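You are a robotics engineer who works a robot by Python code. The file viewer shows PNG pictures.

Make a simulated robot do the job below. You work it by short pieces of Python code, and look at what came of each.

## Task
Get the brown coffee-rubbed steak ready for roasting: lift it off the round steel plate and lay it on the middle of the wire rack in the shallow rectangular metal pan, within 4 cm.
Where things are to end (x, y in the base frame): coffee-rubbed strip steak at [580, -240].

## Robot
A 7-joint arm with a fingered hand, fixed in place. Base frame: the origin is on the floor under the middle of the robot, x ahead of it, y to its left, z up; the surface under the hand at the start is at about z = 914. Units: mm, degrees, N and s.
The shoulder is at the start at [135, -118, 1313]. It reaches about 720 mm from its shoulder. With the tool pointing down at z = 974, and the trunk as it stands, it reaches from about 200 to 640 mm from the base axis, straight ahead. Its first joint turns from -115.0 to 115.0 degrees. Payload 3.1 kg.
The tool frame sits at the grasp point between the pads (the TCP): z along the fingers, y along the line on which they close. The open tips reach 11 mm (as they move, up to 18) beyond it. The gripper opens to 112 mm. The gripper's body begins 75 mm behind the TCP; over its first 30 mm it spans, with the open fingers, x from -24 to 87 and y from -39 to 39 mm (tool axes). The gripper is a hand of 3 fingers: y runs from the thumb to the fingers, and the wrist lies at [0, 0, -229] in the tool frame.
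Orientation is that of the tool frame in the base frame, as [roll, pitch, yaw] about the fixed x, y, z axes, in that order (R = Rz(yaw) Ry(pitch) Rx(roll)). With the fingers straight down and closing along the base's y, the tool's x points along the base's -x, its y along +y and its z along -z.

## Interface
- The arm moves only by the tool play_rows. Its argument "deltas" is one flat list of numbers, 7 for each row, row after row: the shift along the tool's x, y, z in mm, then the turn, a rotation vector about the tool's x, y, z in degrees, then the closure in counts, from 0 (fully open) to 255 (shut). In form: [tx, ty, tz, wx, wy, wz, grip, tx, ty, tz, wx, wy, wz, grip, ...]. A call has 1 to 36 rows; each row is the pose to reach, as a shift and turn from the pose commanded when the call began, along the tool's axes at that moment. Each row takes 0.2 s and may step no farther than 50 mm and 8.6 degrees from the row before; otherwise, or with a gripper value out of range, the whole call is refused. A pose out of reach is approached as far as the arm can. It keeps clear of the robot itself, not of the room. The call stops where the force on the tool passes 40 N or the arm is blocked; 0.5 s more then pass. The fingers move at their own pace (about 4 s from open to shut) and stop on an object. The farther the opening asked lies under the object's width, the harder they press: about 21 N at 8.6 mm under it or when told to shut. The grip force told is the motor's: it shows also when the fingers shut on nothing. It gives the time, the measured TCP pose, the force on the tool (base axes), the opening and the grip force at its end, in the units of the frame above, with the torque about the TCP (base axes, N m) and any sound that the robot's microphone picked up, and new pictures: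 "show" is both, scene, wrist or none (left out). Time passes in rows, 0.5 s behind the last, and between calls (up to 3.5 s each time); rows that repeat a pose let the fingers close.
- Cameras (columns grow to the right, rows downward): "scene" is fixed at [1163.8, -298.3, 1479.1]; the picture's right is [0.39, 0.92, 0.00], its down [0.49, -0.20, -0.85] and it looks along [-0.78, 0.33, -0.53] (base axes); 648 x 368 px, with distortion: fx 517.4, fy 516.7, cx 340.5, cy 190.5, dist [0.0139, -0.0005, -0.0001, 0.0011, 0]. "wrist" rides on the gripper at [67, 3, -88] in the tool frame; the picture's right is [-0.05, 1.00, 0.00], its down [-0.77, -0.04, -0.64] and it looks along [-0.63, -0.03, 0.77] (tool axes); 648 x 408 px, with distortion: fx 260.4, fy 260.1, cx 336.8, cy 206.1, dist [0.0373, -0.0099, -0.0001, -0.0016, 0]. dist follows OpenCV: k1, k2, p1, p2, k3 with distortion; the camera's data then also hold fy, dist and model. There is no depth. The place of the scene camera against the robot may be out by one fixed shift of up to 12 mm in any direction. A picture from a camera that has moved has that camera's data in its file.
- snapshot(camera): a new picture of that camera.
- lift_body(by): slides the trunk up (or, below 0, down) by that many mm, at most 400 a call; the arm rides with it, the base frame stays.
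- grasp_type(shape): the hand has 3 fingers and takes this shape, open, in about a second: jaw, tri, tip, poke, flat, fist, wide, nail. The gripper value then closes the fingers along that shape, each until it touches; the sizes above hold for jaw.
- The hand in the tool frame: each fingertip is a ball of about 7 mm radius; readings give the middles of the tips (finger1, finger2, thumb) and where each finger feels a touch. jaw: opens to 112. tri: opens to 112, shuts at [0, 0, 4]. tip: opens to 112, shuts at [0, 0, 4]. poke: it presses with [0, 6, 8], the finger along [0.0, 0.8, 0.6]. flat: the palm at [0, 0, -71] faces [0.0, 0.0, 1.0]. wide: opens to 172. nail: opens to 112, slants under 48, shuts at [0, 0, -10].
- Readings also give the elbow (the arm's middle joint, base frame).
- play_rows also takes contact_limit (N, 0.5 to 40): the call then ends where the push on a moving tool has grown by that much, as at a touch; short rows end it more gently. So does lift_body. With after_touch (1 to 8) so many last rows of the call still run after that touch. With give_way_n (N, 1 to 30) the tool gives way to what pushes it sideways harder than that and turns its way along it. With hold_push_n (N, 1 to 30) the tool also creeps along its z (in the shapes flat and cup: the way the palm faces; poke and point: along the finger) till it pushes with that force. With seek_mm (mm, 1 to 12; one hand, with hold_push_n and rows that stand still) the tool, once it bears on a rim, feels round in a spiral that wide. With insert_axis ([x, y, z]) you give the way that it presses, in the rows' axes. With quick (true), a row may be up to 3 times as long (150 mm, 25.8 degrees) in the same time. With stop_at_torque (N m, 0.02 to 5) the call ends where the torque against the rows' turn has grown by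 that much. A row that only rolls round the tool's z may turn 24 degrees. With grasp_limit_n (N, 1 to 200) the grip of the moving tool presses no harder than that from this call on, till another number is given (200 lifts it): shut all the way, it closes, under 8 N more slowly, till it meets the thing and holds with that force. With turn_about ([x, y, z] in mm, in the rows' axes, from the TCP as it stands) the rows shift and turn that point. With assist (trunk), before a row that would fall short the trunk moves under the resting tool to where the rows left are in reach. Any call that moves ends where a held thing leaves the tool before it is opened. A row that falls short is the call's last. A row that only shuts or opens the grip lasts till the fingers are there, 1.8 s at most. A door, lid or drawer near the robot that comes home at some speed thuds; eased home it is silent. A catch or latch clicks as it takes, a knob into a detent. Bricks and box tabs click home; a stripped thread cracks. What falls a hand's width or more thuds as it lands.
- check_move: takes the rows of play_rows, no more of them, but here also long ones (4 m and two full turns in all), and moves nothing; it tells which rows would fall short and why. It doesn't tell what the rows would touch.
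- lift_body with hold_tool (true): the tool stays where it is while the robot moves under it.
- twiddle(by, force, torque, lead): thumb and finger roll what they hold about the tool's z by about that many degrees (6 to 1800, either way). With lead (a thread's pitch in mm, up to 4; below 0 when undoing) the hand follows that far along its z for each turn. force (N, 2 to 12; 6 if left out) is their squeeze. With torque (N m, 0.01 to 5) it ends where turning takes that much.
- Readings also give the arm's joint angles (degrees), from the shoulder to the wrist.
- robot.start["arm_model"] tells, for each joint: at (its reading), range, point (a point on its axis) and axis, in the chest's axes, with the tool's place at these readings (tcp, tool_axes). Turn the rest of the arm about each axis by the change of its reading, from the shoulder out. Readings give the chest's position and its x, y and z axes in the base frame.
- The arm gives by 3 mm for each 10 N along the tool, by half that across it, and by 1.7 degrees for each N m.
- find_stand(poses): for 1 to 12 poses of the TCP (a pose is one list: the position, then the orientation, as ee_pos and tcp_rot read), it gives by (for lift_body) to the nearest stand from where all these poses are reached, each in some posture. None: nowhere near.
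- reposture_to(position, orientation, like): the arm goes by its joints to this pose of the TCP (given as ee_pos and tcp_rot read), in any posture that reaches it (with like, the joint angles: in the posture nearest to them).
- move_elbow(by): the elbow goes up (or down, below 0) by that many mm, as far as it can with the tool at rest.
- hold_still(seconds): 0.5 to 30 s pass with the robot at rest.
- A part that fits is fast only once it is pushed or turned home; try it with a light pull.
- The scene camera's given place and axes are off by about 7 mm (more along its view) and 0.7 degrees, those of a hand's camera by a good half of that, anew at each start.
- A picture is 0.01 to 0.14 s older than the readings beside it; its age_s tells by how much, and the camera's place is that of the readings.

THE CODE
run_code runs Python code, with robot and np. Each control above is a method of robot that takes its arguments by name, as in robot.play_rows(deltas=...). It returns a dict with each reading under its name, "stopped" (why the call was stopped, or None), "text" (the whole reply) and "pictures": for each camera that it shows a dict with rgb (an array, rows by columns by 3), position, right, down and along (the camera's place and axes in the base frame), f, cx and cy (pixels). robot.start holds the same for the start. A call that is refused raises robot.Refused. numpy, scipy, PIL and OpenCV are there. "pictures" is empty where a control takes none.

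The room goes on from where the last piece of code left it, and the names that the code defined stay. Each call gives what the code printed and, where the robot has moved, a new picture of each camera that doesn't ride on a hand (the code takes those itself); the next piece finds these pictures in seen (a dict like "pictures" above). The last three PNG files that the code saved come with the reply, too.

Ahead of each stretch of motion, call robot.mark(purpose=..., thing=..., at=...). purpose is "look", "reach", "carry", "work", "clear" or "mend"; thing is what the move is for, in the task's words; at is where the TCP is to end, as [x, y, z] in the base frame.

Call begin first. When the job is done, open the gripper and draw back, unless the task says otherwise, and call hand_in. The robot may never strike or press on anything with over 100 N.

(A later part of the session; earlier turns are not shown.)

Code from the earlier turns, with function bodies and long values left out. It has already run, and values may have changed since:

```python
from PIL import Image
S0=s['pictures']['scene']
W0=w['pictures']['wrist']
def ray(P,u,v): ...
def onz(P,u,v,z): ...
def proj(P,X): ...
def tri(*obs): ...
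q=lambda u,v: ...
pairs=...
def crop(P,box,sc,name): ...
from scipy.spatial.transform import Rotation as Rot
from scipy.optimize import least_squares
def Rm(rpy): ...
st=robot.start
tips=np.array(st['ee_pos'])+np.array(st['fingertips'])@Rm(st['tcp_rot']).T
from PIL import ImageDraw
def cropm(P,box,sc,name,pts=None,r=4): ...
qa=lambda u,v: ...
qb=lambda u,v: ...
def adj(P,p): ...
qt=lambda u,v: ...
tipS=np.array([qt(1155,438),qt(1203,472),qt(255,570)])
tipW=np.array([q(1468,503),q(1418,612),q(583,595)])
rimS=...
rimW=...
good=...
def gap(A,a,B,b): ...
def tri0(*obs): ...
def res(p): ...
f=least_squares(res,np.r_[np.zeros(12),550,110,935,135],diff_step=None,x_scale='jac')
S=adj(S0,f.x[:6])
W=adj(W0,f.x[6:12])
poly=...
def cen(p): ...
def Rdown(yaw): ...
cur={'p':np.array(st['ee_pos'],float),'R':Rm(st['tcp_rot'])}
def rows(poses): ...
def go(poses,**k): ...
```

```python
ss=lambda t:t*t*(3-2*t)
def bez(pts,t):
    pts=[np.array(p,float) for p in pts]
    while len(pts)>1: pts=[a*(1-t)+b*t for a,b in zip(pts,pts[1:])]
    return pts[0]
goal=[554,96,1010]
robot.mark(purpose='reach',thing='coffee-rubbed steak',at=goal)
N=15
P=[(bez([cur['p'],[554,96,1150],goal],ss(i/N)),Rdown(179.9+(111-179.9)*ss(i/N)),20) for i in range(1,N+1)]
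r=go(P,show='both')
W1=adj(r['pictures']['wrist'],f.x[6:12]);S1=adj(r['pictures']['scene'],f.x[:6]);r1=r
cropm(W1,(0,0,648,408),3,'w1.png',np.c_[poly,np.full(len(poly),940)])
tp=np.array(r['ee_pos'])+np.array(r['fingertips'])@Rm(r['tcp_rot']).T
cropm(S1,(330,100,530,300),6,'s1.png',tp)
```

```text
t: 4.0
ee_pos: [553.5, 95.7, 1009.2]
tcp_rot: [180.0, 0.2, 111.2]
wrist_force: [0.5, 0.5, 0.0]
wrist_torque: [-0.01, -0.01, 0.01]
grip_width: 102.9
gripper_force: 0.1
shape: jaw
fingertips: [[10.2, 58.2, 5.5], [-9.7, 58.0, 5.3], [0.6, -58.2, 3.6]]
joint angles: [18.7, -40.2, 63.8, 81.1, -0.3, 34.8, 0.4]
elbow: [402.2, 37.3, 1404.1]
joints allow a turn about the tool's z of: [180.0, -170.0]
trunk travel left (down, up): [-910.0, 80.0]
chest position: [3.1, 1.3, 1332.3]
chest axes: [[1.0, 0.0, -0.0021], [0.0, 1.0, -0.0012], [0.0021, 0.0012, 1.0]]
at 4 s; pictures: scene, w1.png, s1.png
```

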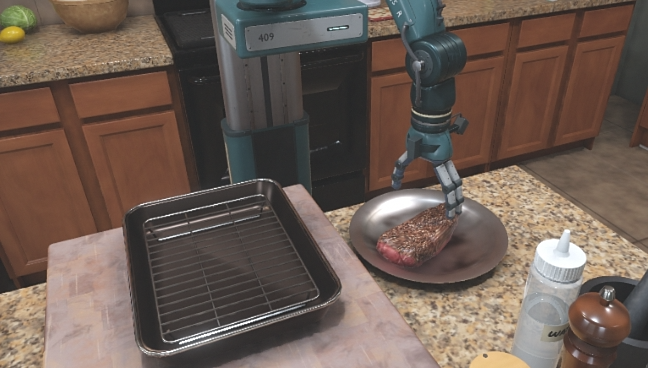

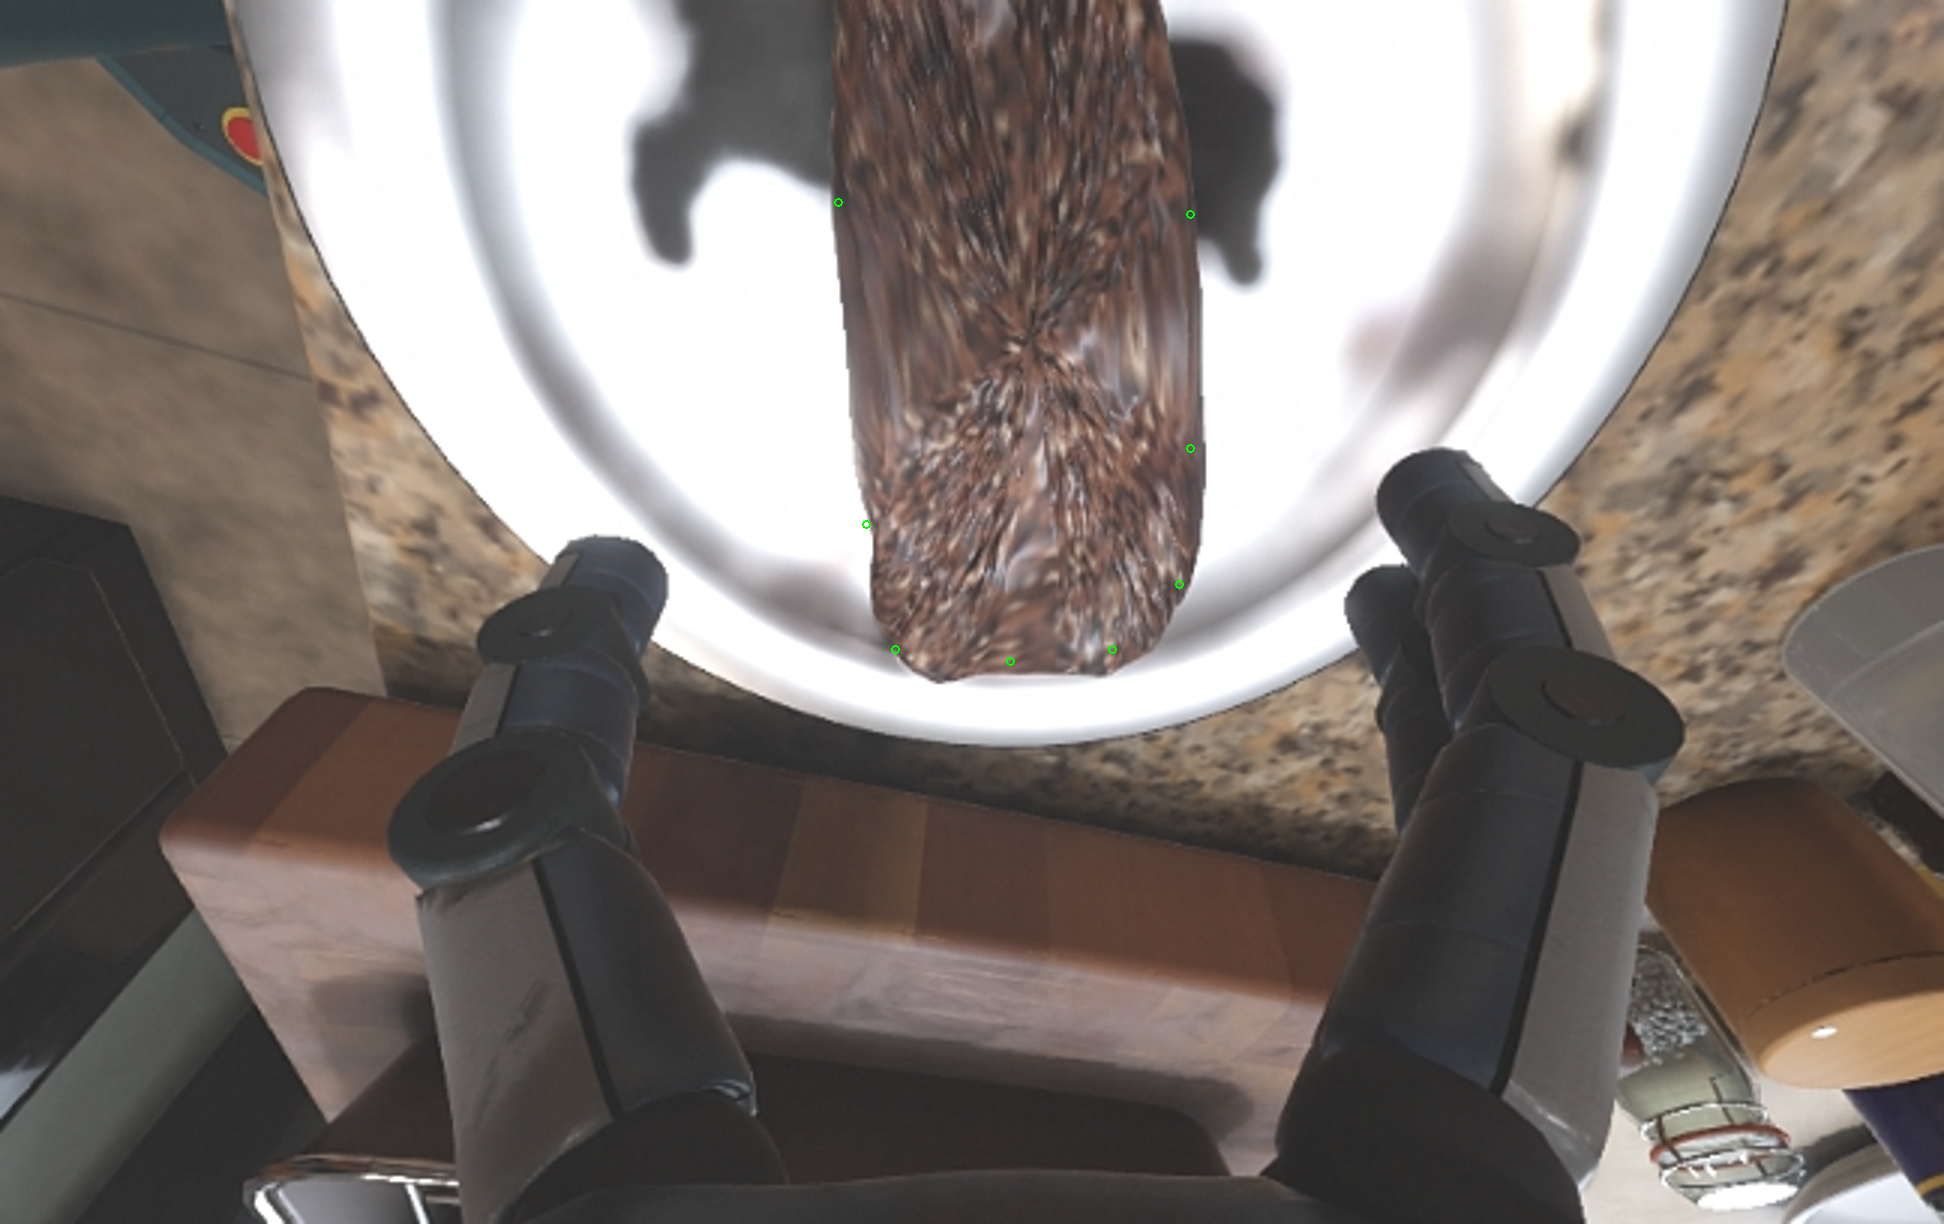

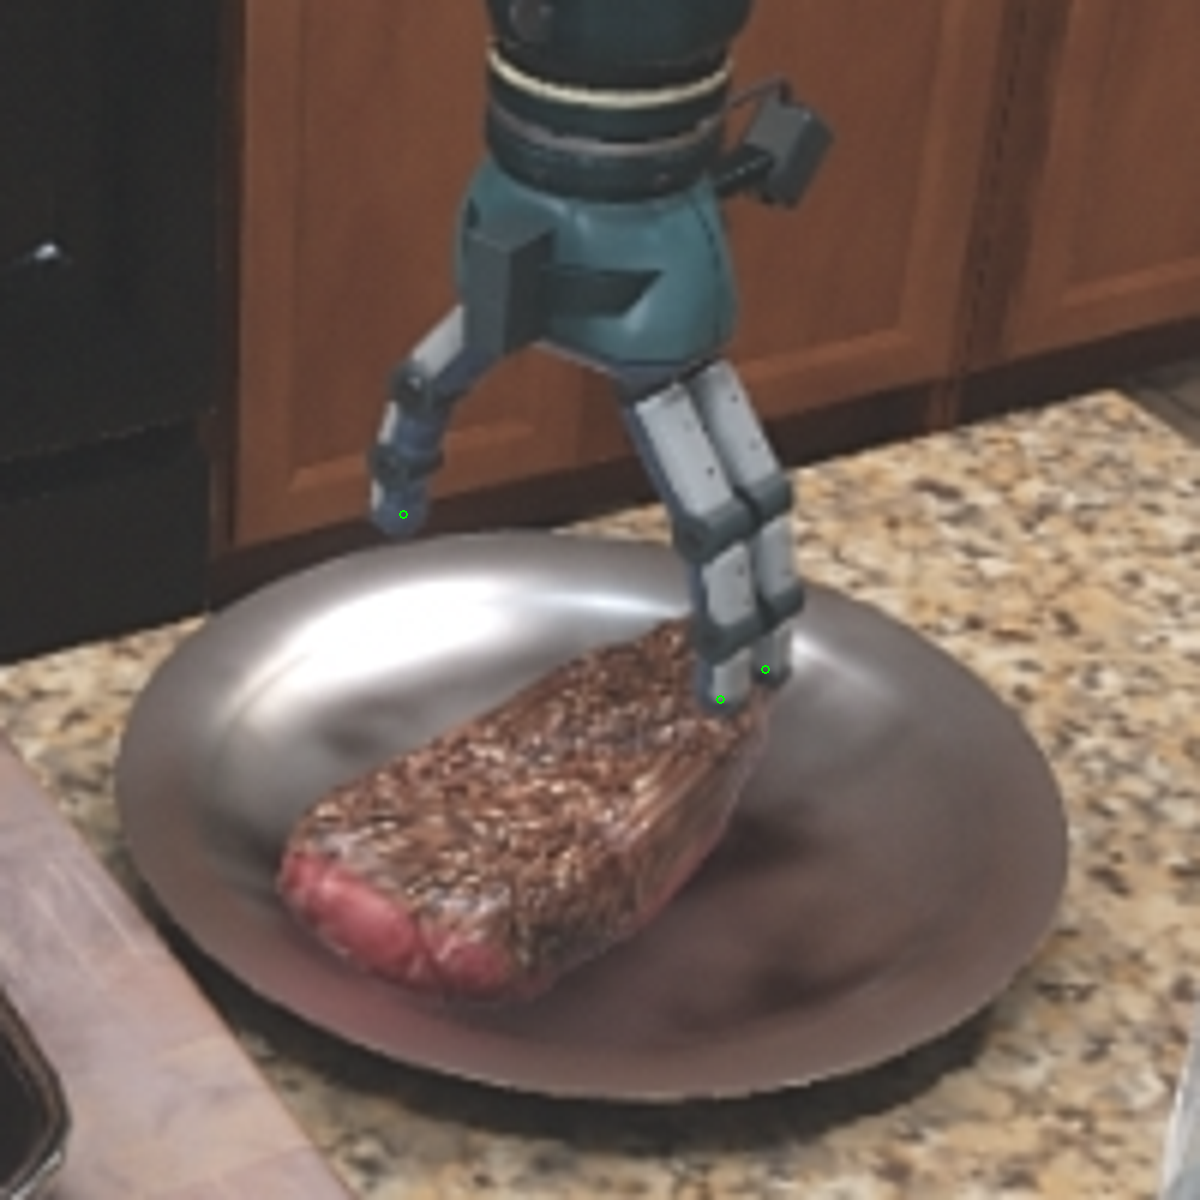

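```python
for z in (935,945,952):
    L=[onz(W1,*q(*p),z) for p in [(835,5),(832,150),(845,340),(868,510),(875,610),(935,682)]]
    Rr=[onz(W1,*q(*p),z) for p in [(1160,5),(1190,150),(1202,340),(1205,490),(1185,600),(1110,675)]]
    T=lambda X:(cur['R'].T@(X-cur['p']))[:2].round().tolist()
    print(z,[T(x) for x in L],[T(x) for x in Rr],'pole',onz(W1,*q(1025,345),z).round())
rim1=[q(*p) for p in [(235,10),(290,200),(420,420),(540,555),(750,695),(1020,745),(1300,668),(1560,475),(1700,260),(1785,10)]]
print([round(np.linalg.norm(onz(W1,u,v,f.x[14])-f.x[12:15]),1) for u,v in rim1])
print('board bottom', onz(W1,*q(640,742),914),onz(W1,*q(1370,882),914),'top',onz(W1,*q(640,890),982),onz(W1,*q(1320,1005),982))
print(tri((W1,*q(1085,650)),(W,*qb(345,975)),(S,*qa(590,680))), tri((W1,*q(1020,560)),(W,*qb(545,868))), tri((W1,*q(925,660)),(W,*qb(320,835)),(S,*qa(385,545))))
```

```text
935 [[63.0, -28.0], [43.0, -32.0], [9.0, -36.0], [-32.0, -37.0], [-63.0, -40.0], [-91.0, -27.0]] [[61.0, 25.0], [41.0, 32.0], [6.0, 39.0], [-29.0, 44.0], [-63.0, 43.0], [-90.0, 24.0]] pole [553. 103. 935.]
945 [[63.0, -26.0], [44.0, -30.0], [13.0, -33.0], [-26.0, -35.0], [-55.0, -38.0], [-81.0, -25.0]] [[61.0, 24.0], [42.0, 30.0], [10.0, 36.0], [-24.0, 41.0], [-55.0, 40.0], [-80.0, 23.0]] pole [552. 106. 945.]
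952 [[63.0, -25.0], [45.0, -29.0], [15.0, -32.0], [-22.0, -33.0], [-50.0, -36.0], [-74.0, -24.0]] [[62.0, 23.0], [43.0, 29.0], [13.0, 35.0], [-19.0, 39.0], [-49.0, 38.0], [-74.0, 22.0]] pole [551. 109. 952.]
[np.float64(132.9), np.float64(133.7), np.float64(132.7), np.float64(133.4), np.float64(135.6), np.float64(134.2), np.float64(130.4), np.float64(133.6), np.float64(133.4), np.float64(133.3)]
board bottom [476.54957853 -79.56938805 914.        ] [771.15804438 -72.96095888 914.        ] top [499.05315904 -52.54385209 982.        ] [709.56924509 -53.21779491 982.        ]
(array([594.6,  37.3, 946.1]), [1.4, 2.9, 3.9]) (array([561.7,  68.6, 959.1]), [3.0, 3.0]) (array([553. ,  23. , 951.5]), [1.4, 0.1, 1.4])
at 4 s; pictures: none, as the robot has not moved
```

```python
goal=np.array([556.7,96,938.5])
robot.mark(purpose='reach',thing='coffee-rubbed steak',at=goal.tolist())
p0=cur['p'].copy();N=7
P=[(p0+(goal-p0)*ss(i/N),Rdown(111),20) for i in range(1,N+1)]+[(goal,Rdown(111),255)]
r=go(P,show='both',grasp_limit_n=15)
def views(r,box=(330,100,530,300),sc=6):
    Wn=adj(r['pictures']['wrist'],f.x[6:12]);Sn=adj(r['pictures']['scene'],f.x[:6])
    cropm(Wn,(0,0,648,408),2,'w1.png');cropm(Sn,box,sc,'s1.png');return Wn,Sn
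W2,S2=views(r)
```

```text
t: 8.8
ee_pos: [552.2, 96.5, 940.4]
tcp_rot: [180.0, 0.2, 111.2]
wrist_force: [-0.2, 1.4, 1.4]
wrist_torque: [-0.03, 0.02, 0.03]
grip_width: 51.1
gripper_force: 14.9
shape: jaw
fingertips: [[10.0, 32.3, 4.2], [-9.4, 33.2, 3.7], [0.2, -33.6, 3.0]]
joint angles: [15.3, -35.7, 77.7, 72.4, -0.3, 29.7, -0.6]
elbow: [417.2, 45.5, 1350.1]
joints allow a turn about the tool's z of: [180.0, -170.0]
trunk travel left (down, up): [-910.0, 80.0]
chest position: [3.2, 1.6, 1332.3]
chest axes: [[1.0, 0.0, -0.0022], [0.0, 1.0, -0.0014], [0.0022, 0.0014, 1.0]]
at 9 s; pictures: scene, w1.png, s1.png
```

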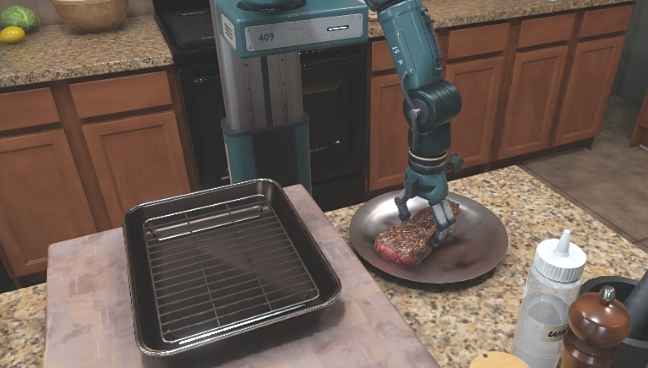

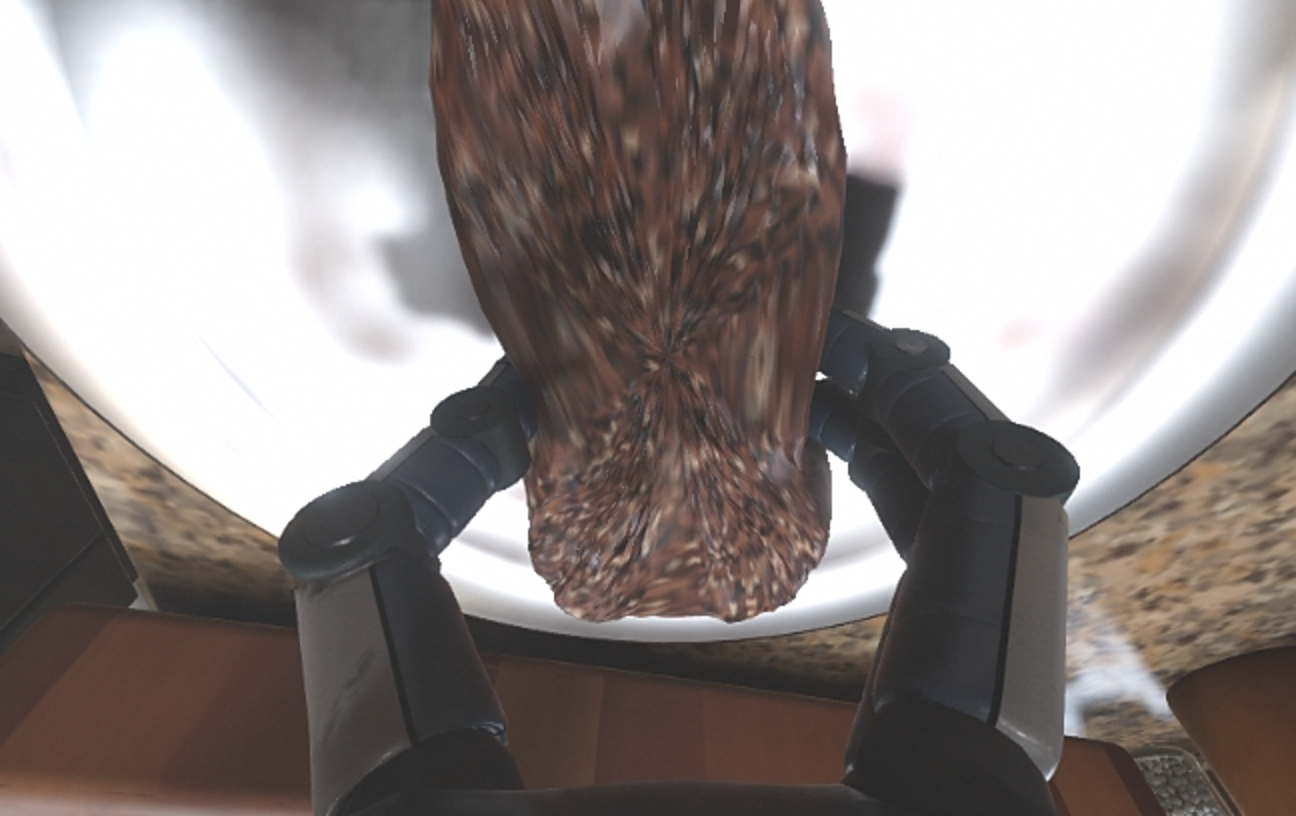

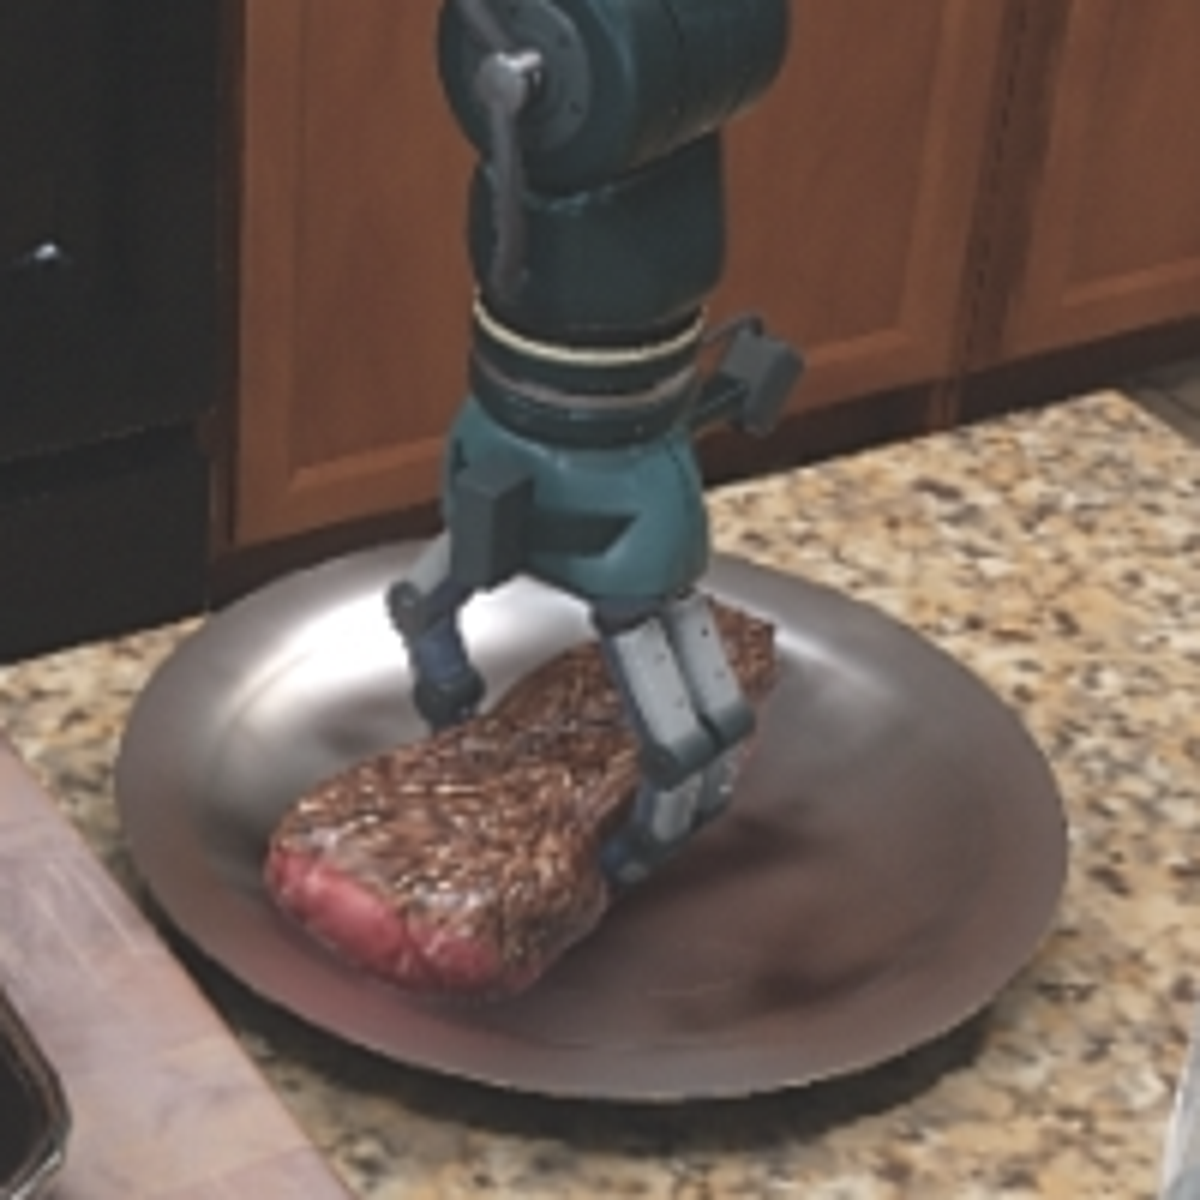

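```python
print('pan rim',tri((S,*q(800,540)),(W,*q(860,347))),tri((S,*q(400,625)),(W,*q(345,355))),tri((S,*q(1015,893)),(W,*q(950,818))))
goal=np.array([556.7,90,1095])
robot.mark(purpose='carry',thing='coffee-rubbed steak',at=goal.tolist())
p0=cur['p'].copy();N=11
P=[(bez([p0,p0+[0,0,90],goal],ss(i/N)),Rdown(111),255) for i in range(1,N+1)]
r=go(P,show='both')
W3,S3=views(r,(310,60,530,300),5)
```

```text
pan rim (array([ 426.8, -135. , 1029.6]), [2.7, 2.7]) (array([ 424.1, -340.7, 1027.4]), [2.6, 2.6]) (array([ 729. , -130.3, 1029.2]), [0.6, 0.6])
t: 10.7
ee_pos: [553.6, 93.6, 1060.9]
tcp_rot: [179.9, 0.2, 111.2]
wrist_force: [0.3, 0.2, 0.1]
wrist_torque: [-0.02, 0.01, 0.0]
grip_width: 15.4
gripper_force: 0.0
shape: jaw
fingertips: [[10.1, 12.8, 3.8], [-10.7, 12.8, 4.5], [-0.5, -14.4, 2.7]]
joint angles: [21.3, -43.0, 55.2, 83.5, -0.3, 41.0, 0.6]
elbow: [387.0, 30.5, 1442.0]
joints allow a turn about the tool's z of: [180.0, -170.0]
trunk travel left (down, up): [-909.0, 81.0]
chest position: [2.8, 1.1, 1331.8]
chest axes: [[1.0, 0.0, -0.0018], [0.0, 1.0, -0.001], [0.0018, 0.001, 1.0]]
stopped in row 8: the held thing left the tool; the commanded pose is now the measured one
at 11 s; pictures: scene, w1.png, s1.png
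```

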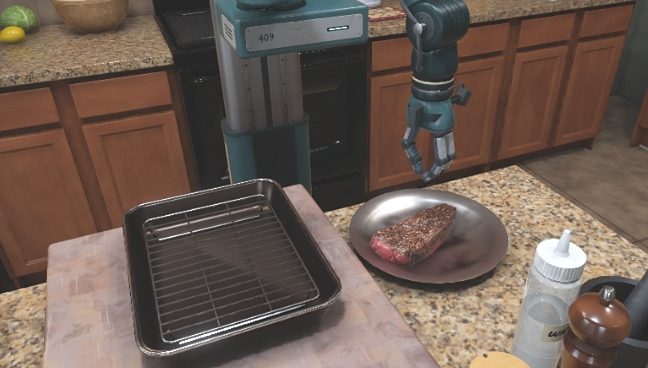

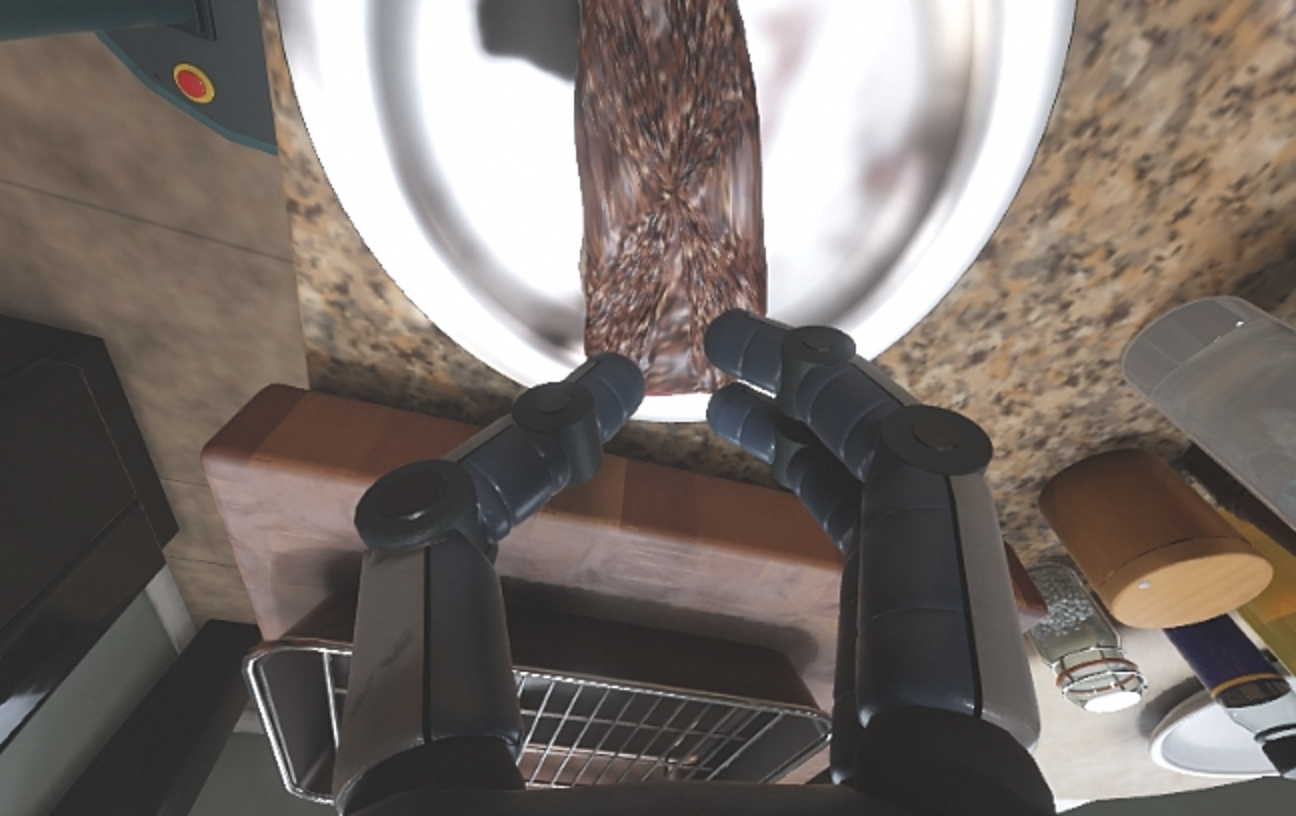

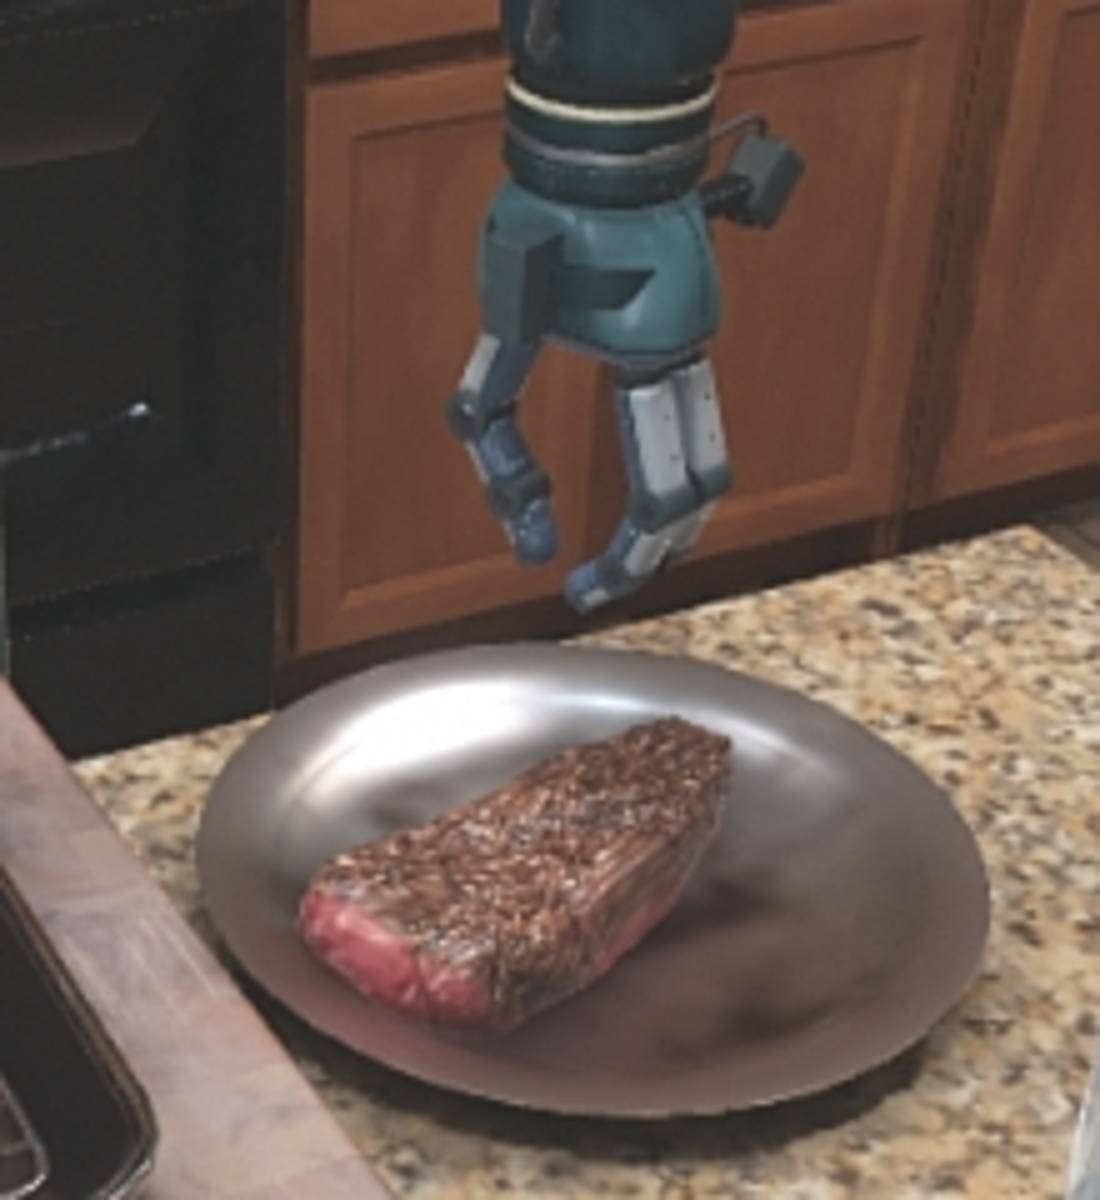

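```python
q2=lambda u,v:((u+.5)/2-.5,(v+.5)/2-.5)
T=lambda X:(Rdown(111).T@(X-np.array([554,96,0])))[:2].round().tolist()
for z in (935,945,952):
    L=[onz(W3,*q2(*p),z) for p in [(582,5),(575,120),(582,240),(585,340),(670,393)]]
    Rr=[onz(W3,*q2(*p),z) for p in [(738,5),(758,110),(765,220),(766,300)]]
    print(z,[T(x) for x in L],[T(x) for x in Rr],'pole',onz(W3,*q2(670,200),z).round(),T(onz(W3,*q2(670,200),z)))
s=robot.snapshot(camera='scene');S4=adj(s['pictures']['scene'],f.x[:6])
crop(S4,(340,175,520,295),9,'a.png')
print(s['text'])
print([round(np.linalg.norm(onz(W3,*q2(u,v),f.x[14])-f.x[12:15]),1) for u,v in [(277,10),(330,200),(450,340),(680,421),(900,340),(1020,200),(1077,10)]])
```

```text
935 [[57.0, -28.0], [25.0, -36.0], [-18.0, -40.0], [-67.0, -46.0], [-100.0, -7.0]] [[56.0, 21.0], [26.0, 30.0], [-13.0, 35.0], [-49.0, 39.0]] pole [553.  92. 935.] [-3.0, -3.0]
945 [[58.0, -27.0], [27.0, -34.0], [-14.0, -38.0], [-61.0, -44.0], [-92.0, -7.0]] [[56.0, 20.0], [28.0, 28.0], [-9.0, 34.0], [-43.0, 37.0]] pole [552.  95. 945.] [-0.0, -3.0]
952 [[58.0, -26.0], [29.0, -33.0], [-12.0, -37.0], [-56.0, -42.0], [-87.0, -6.0]] [[56.0, 20.0], [29.0, 28.0], [-7.0, 33.0], [-40.0, 36.0]] pole [551.  97. 952.] [2.0, -3.0]
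taken
[np.float64(132.3), np.float64(136.5), np.float64(135.3), np.float64(134.4), np.float64(136.2), np.float64(137.8), np.float64(134.9)]
at 11 s; pictures: a.png
```

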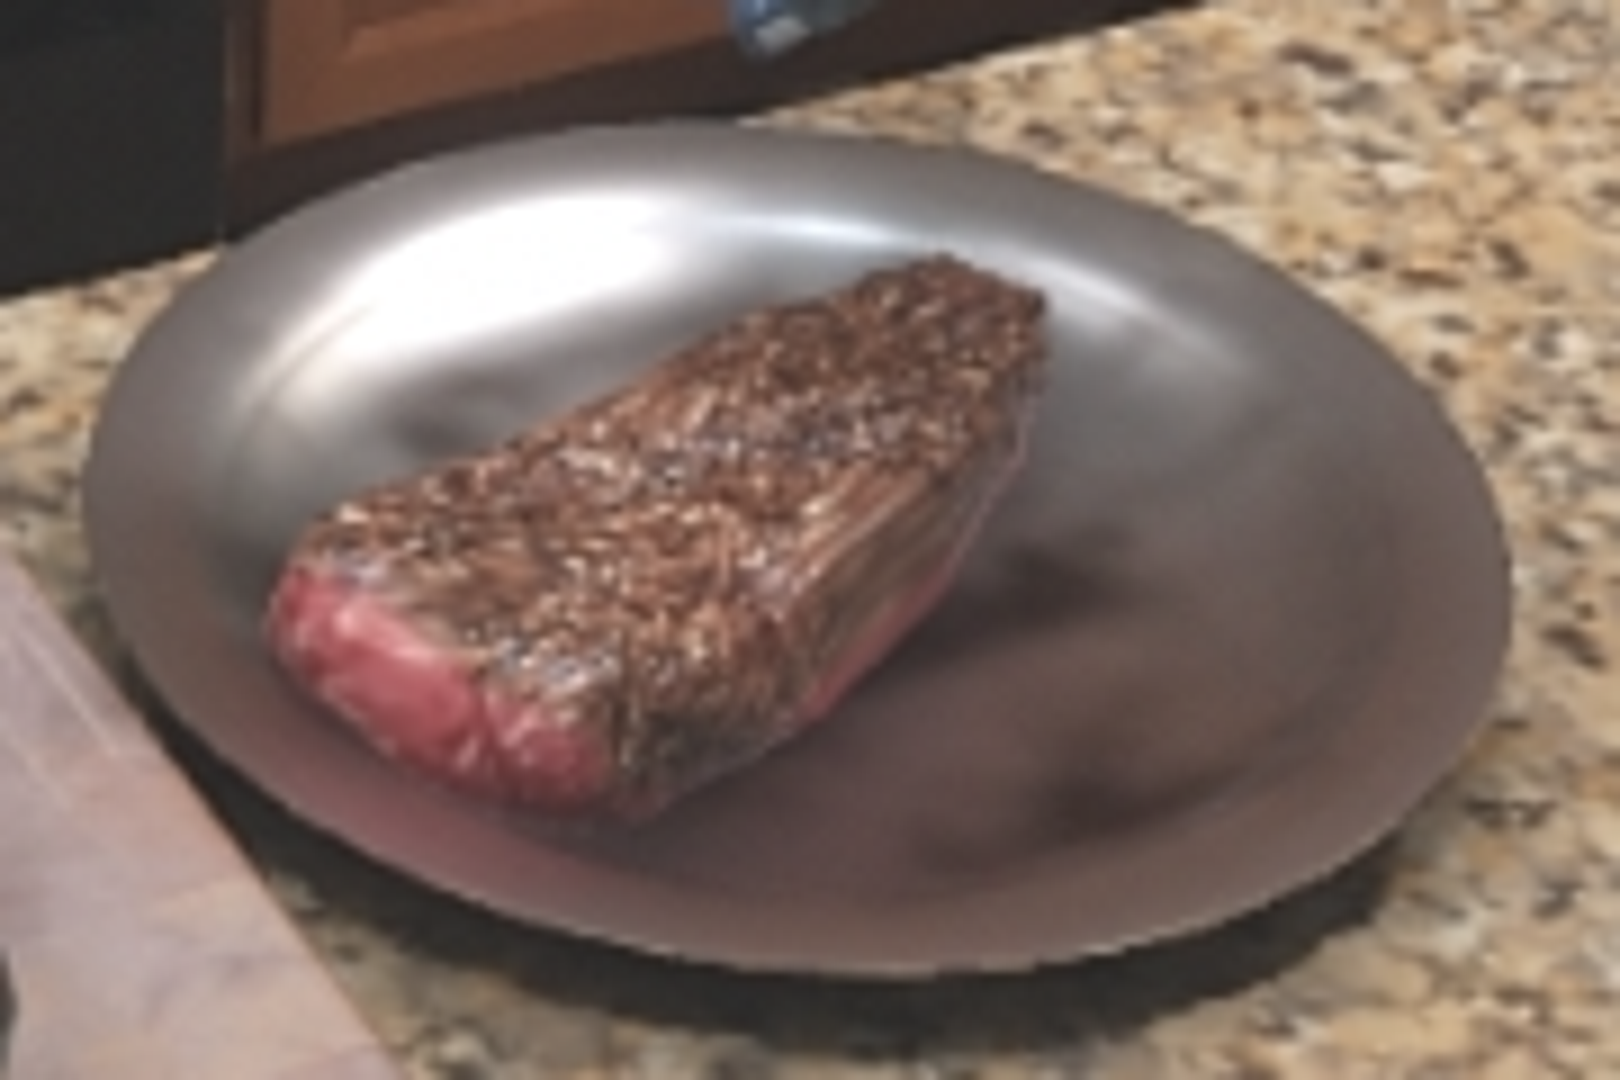

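```python
robot.mark(purpose='mend',thing='coffee-rubbed steak',at=[554.8,85.6,929])
p0=cur['p'].copy()
zs=[1059,1055,1050,1044,1038,1031,1024,1017,1010,1003,996,989,982,975,967,959,951,945,940]
P=[(np.r_[p0[:2]+(np.array([555,86])-p0[:2])*ss(min(1,(i+1)/10)),z],Rdown(111),34) for i,z in enumerate(zs)]
r=go(P,show='none')
if not r['stopped']:
    P=[([555,86,z],Rdown(111),34) for z in np.arange(937,922,-2.0)]
    r=go(P,show='both',contact_limit=2.5)
    W5,S5=views(r)
```

```text
t: 15.3
ee_pos: [556.1, 86.9, 939.8]
tcp_rot: [180.0, 0.2, 111.2]
wrist_force: [0.6, -0.4, -0.4]
wrist_torque: [0.0, -0.01, 0.02]
grip_width: 97.2
gripper_force: 0.2
shape: jaw
fingertips: [[10.0, 54.3, 5.2], [-10.1, 55.3, 5.1], [-0.6, -55.6, 3.6]]
joint angles: [16.9, -36.2, 78.0, 71.8, -0.3, 30.1, -1.5]
elbow: [417.9, 37.7, 1350.4]
joints allow a turn about the tool's z of: [180.0, -170.0]
trunk travel left (down, up): [-909.0, 81.0]
chest position: [3.3, 1.4, 1331.8]
chest axes: [[1.0, 0.0, -0.0022], [0.0, 1.0, -0.0013], [0.0022, 0.0013, 1.0]]
t: 17.2
ee_pos: [555.5, 86.2, 929.5]
tcp_rot: [180.0, 0.2, 111.2]
wrist_force: [0.2, 0.9, 0.9]
wrist_torque: [0.0, -0.06, 0.03]
grip_width: 97.3
gripper_force: 0.0
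shape: jaw
fingertips: [[10.0, 54.3, 5.2], [-9.5, 55.4, 4.4], [-0.6, -55.6, 3.6]]
joint angles: [16.3, -35.5, 80.1, 70.3, -0.3, 29.4, -1.7]
elbow: [417.6, 39.8, 1340.1]
joints allow a turn about the tool's z of: [180.0, -170.0]
trunk travel left (down, up): [-909.0, 81.0]
chest position: [3.1, 1.4, 1331.8]
chest axes: [[1.0, 0.0, -0.0021], [0.0, 1.0, -0.0013], [0.0021, 0.0013, 1.0]]
stopped in row 7: the force on the tool changed by as much as was asked; the commanded pose now lies on the row's line, as far along as the tool got
at 17 s; pictures: scene, w1.png, s1.png
```

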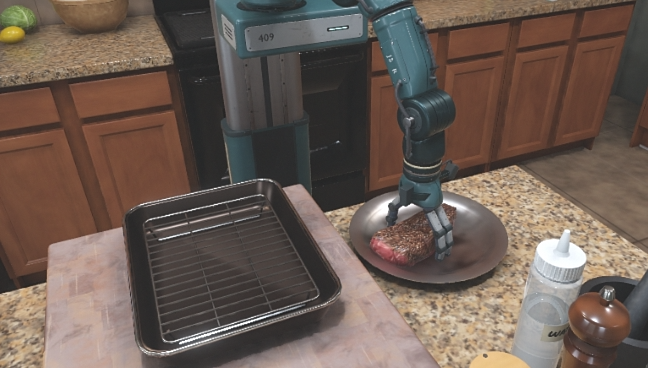

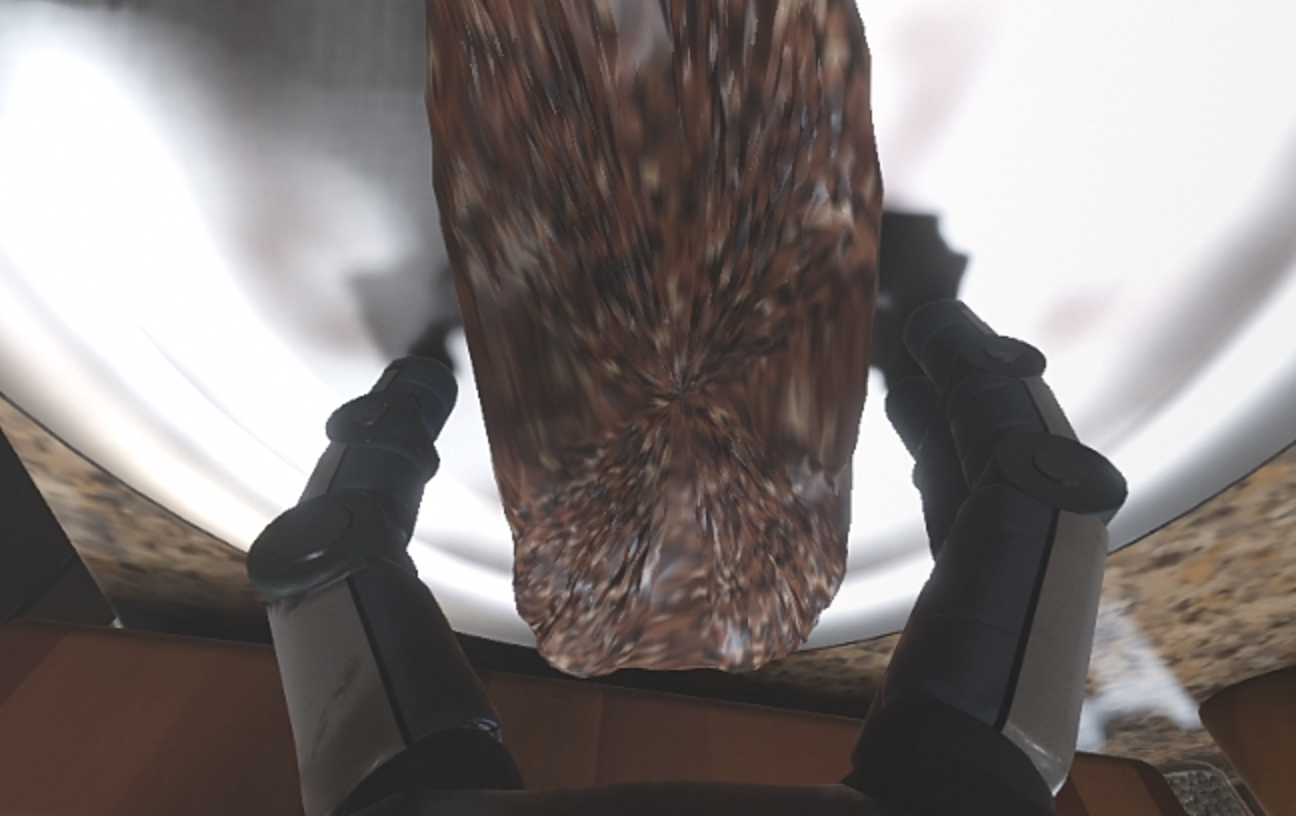

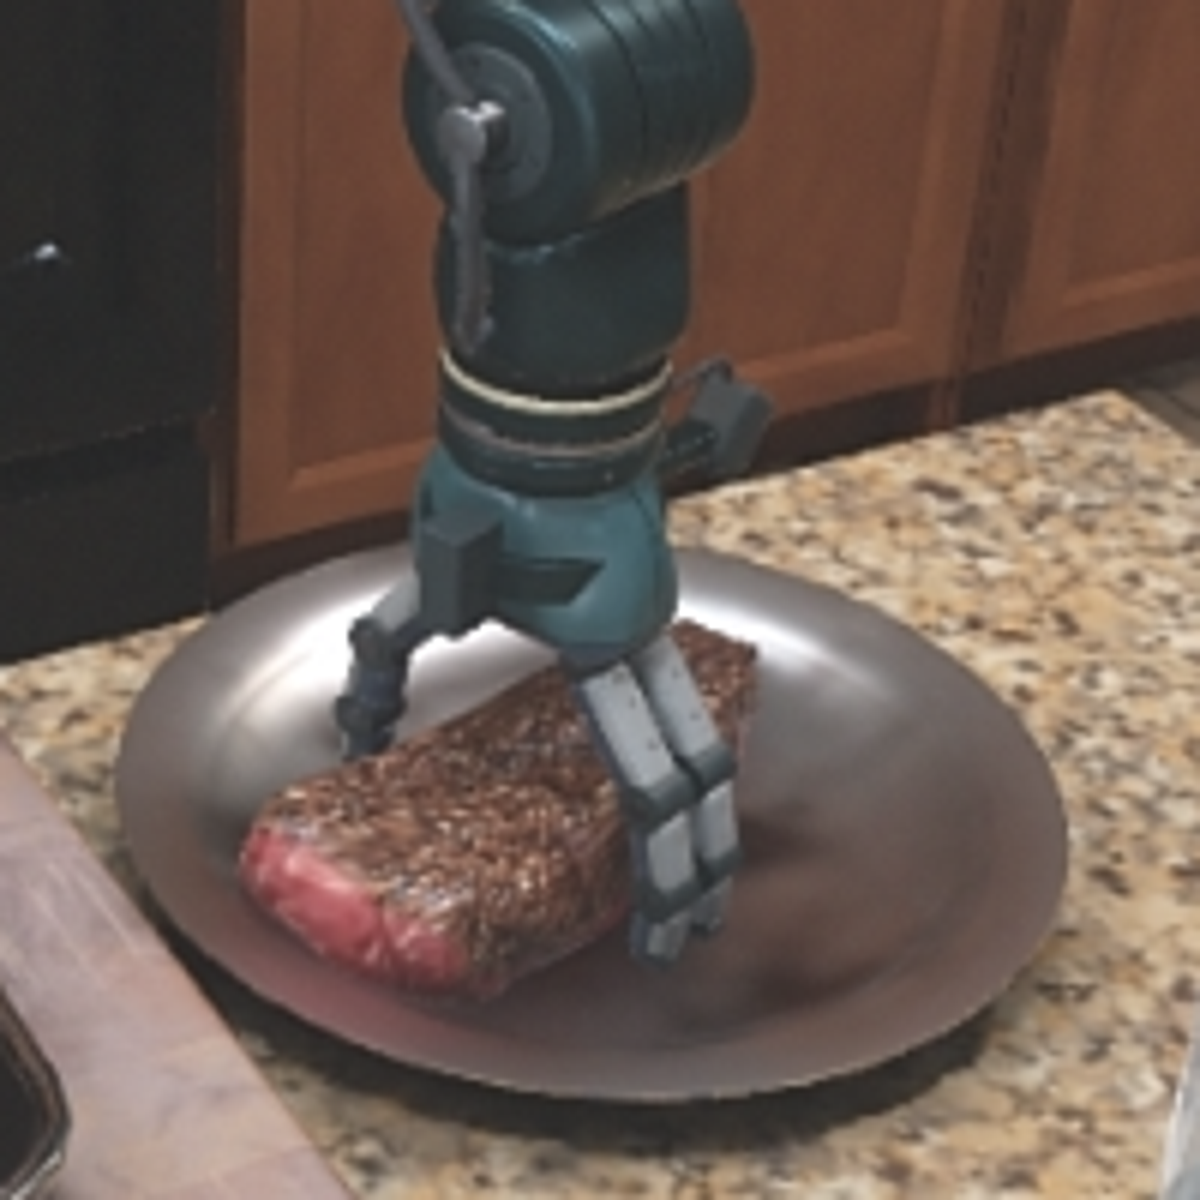

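```python
r=go([(cur['p'].copy(),cur['R'],255)],show='both',grasp_limit_n=18)
W6,S6=views(r)
```

```text
t: 19.9
ee_pos: [555.9, 86.1, 930.0]
tcp_rot: [179.6, 0.3, 111.2]
wrist_force: [1.3, 0.6, 2.5]
mean force: [0.79, 0.29, 1.12]
wrist_torque: [0.05, -0.19, -0.04]
grip_width: 48.6
gripper_force: 17.7
shape: jaw
fingertips: [[10.3, 30.9, 3.8], [-9.9, 32.5, 3.8], [0.3, -29.1, 1.9]]
touch: [[10.3, 31.8, 12.1], [-9.3, 33.2, 11.1], -]
joint angles: [16.5, -35.7, 79.9, 70.6, -0.2, 29.0, -1.8]
elbow: [418.7, 35.6, 1339.6]
joints allow a turn about the tool's z of: [180.0, -170.0]
trunk travel left (down, up): [-909.0, 81.0]
chest position: [3.2, 1.5, 1331.8]
chest axes: [[1.0, 0.0, -0.0022], [0.0, 1.0, -0.0014], [0.0022, 0.0014, 1.0]]
at 20 s; pictures: scene, w1.png, s1.png
```

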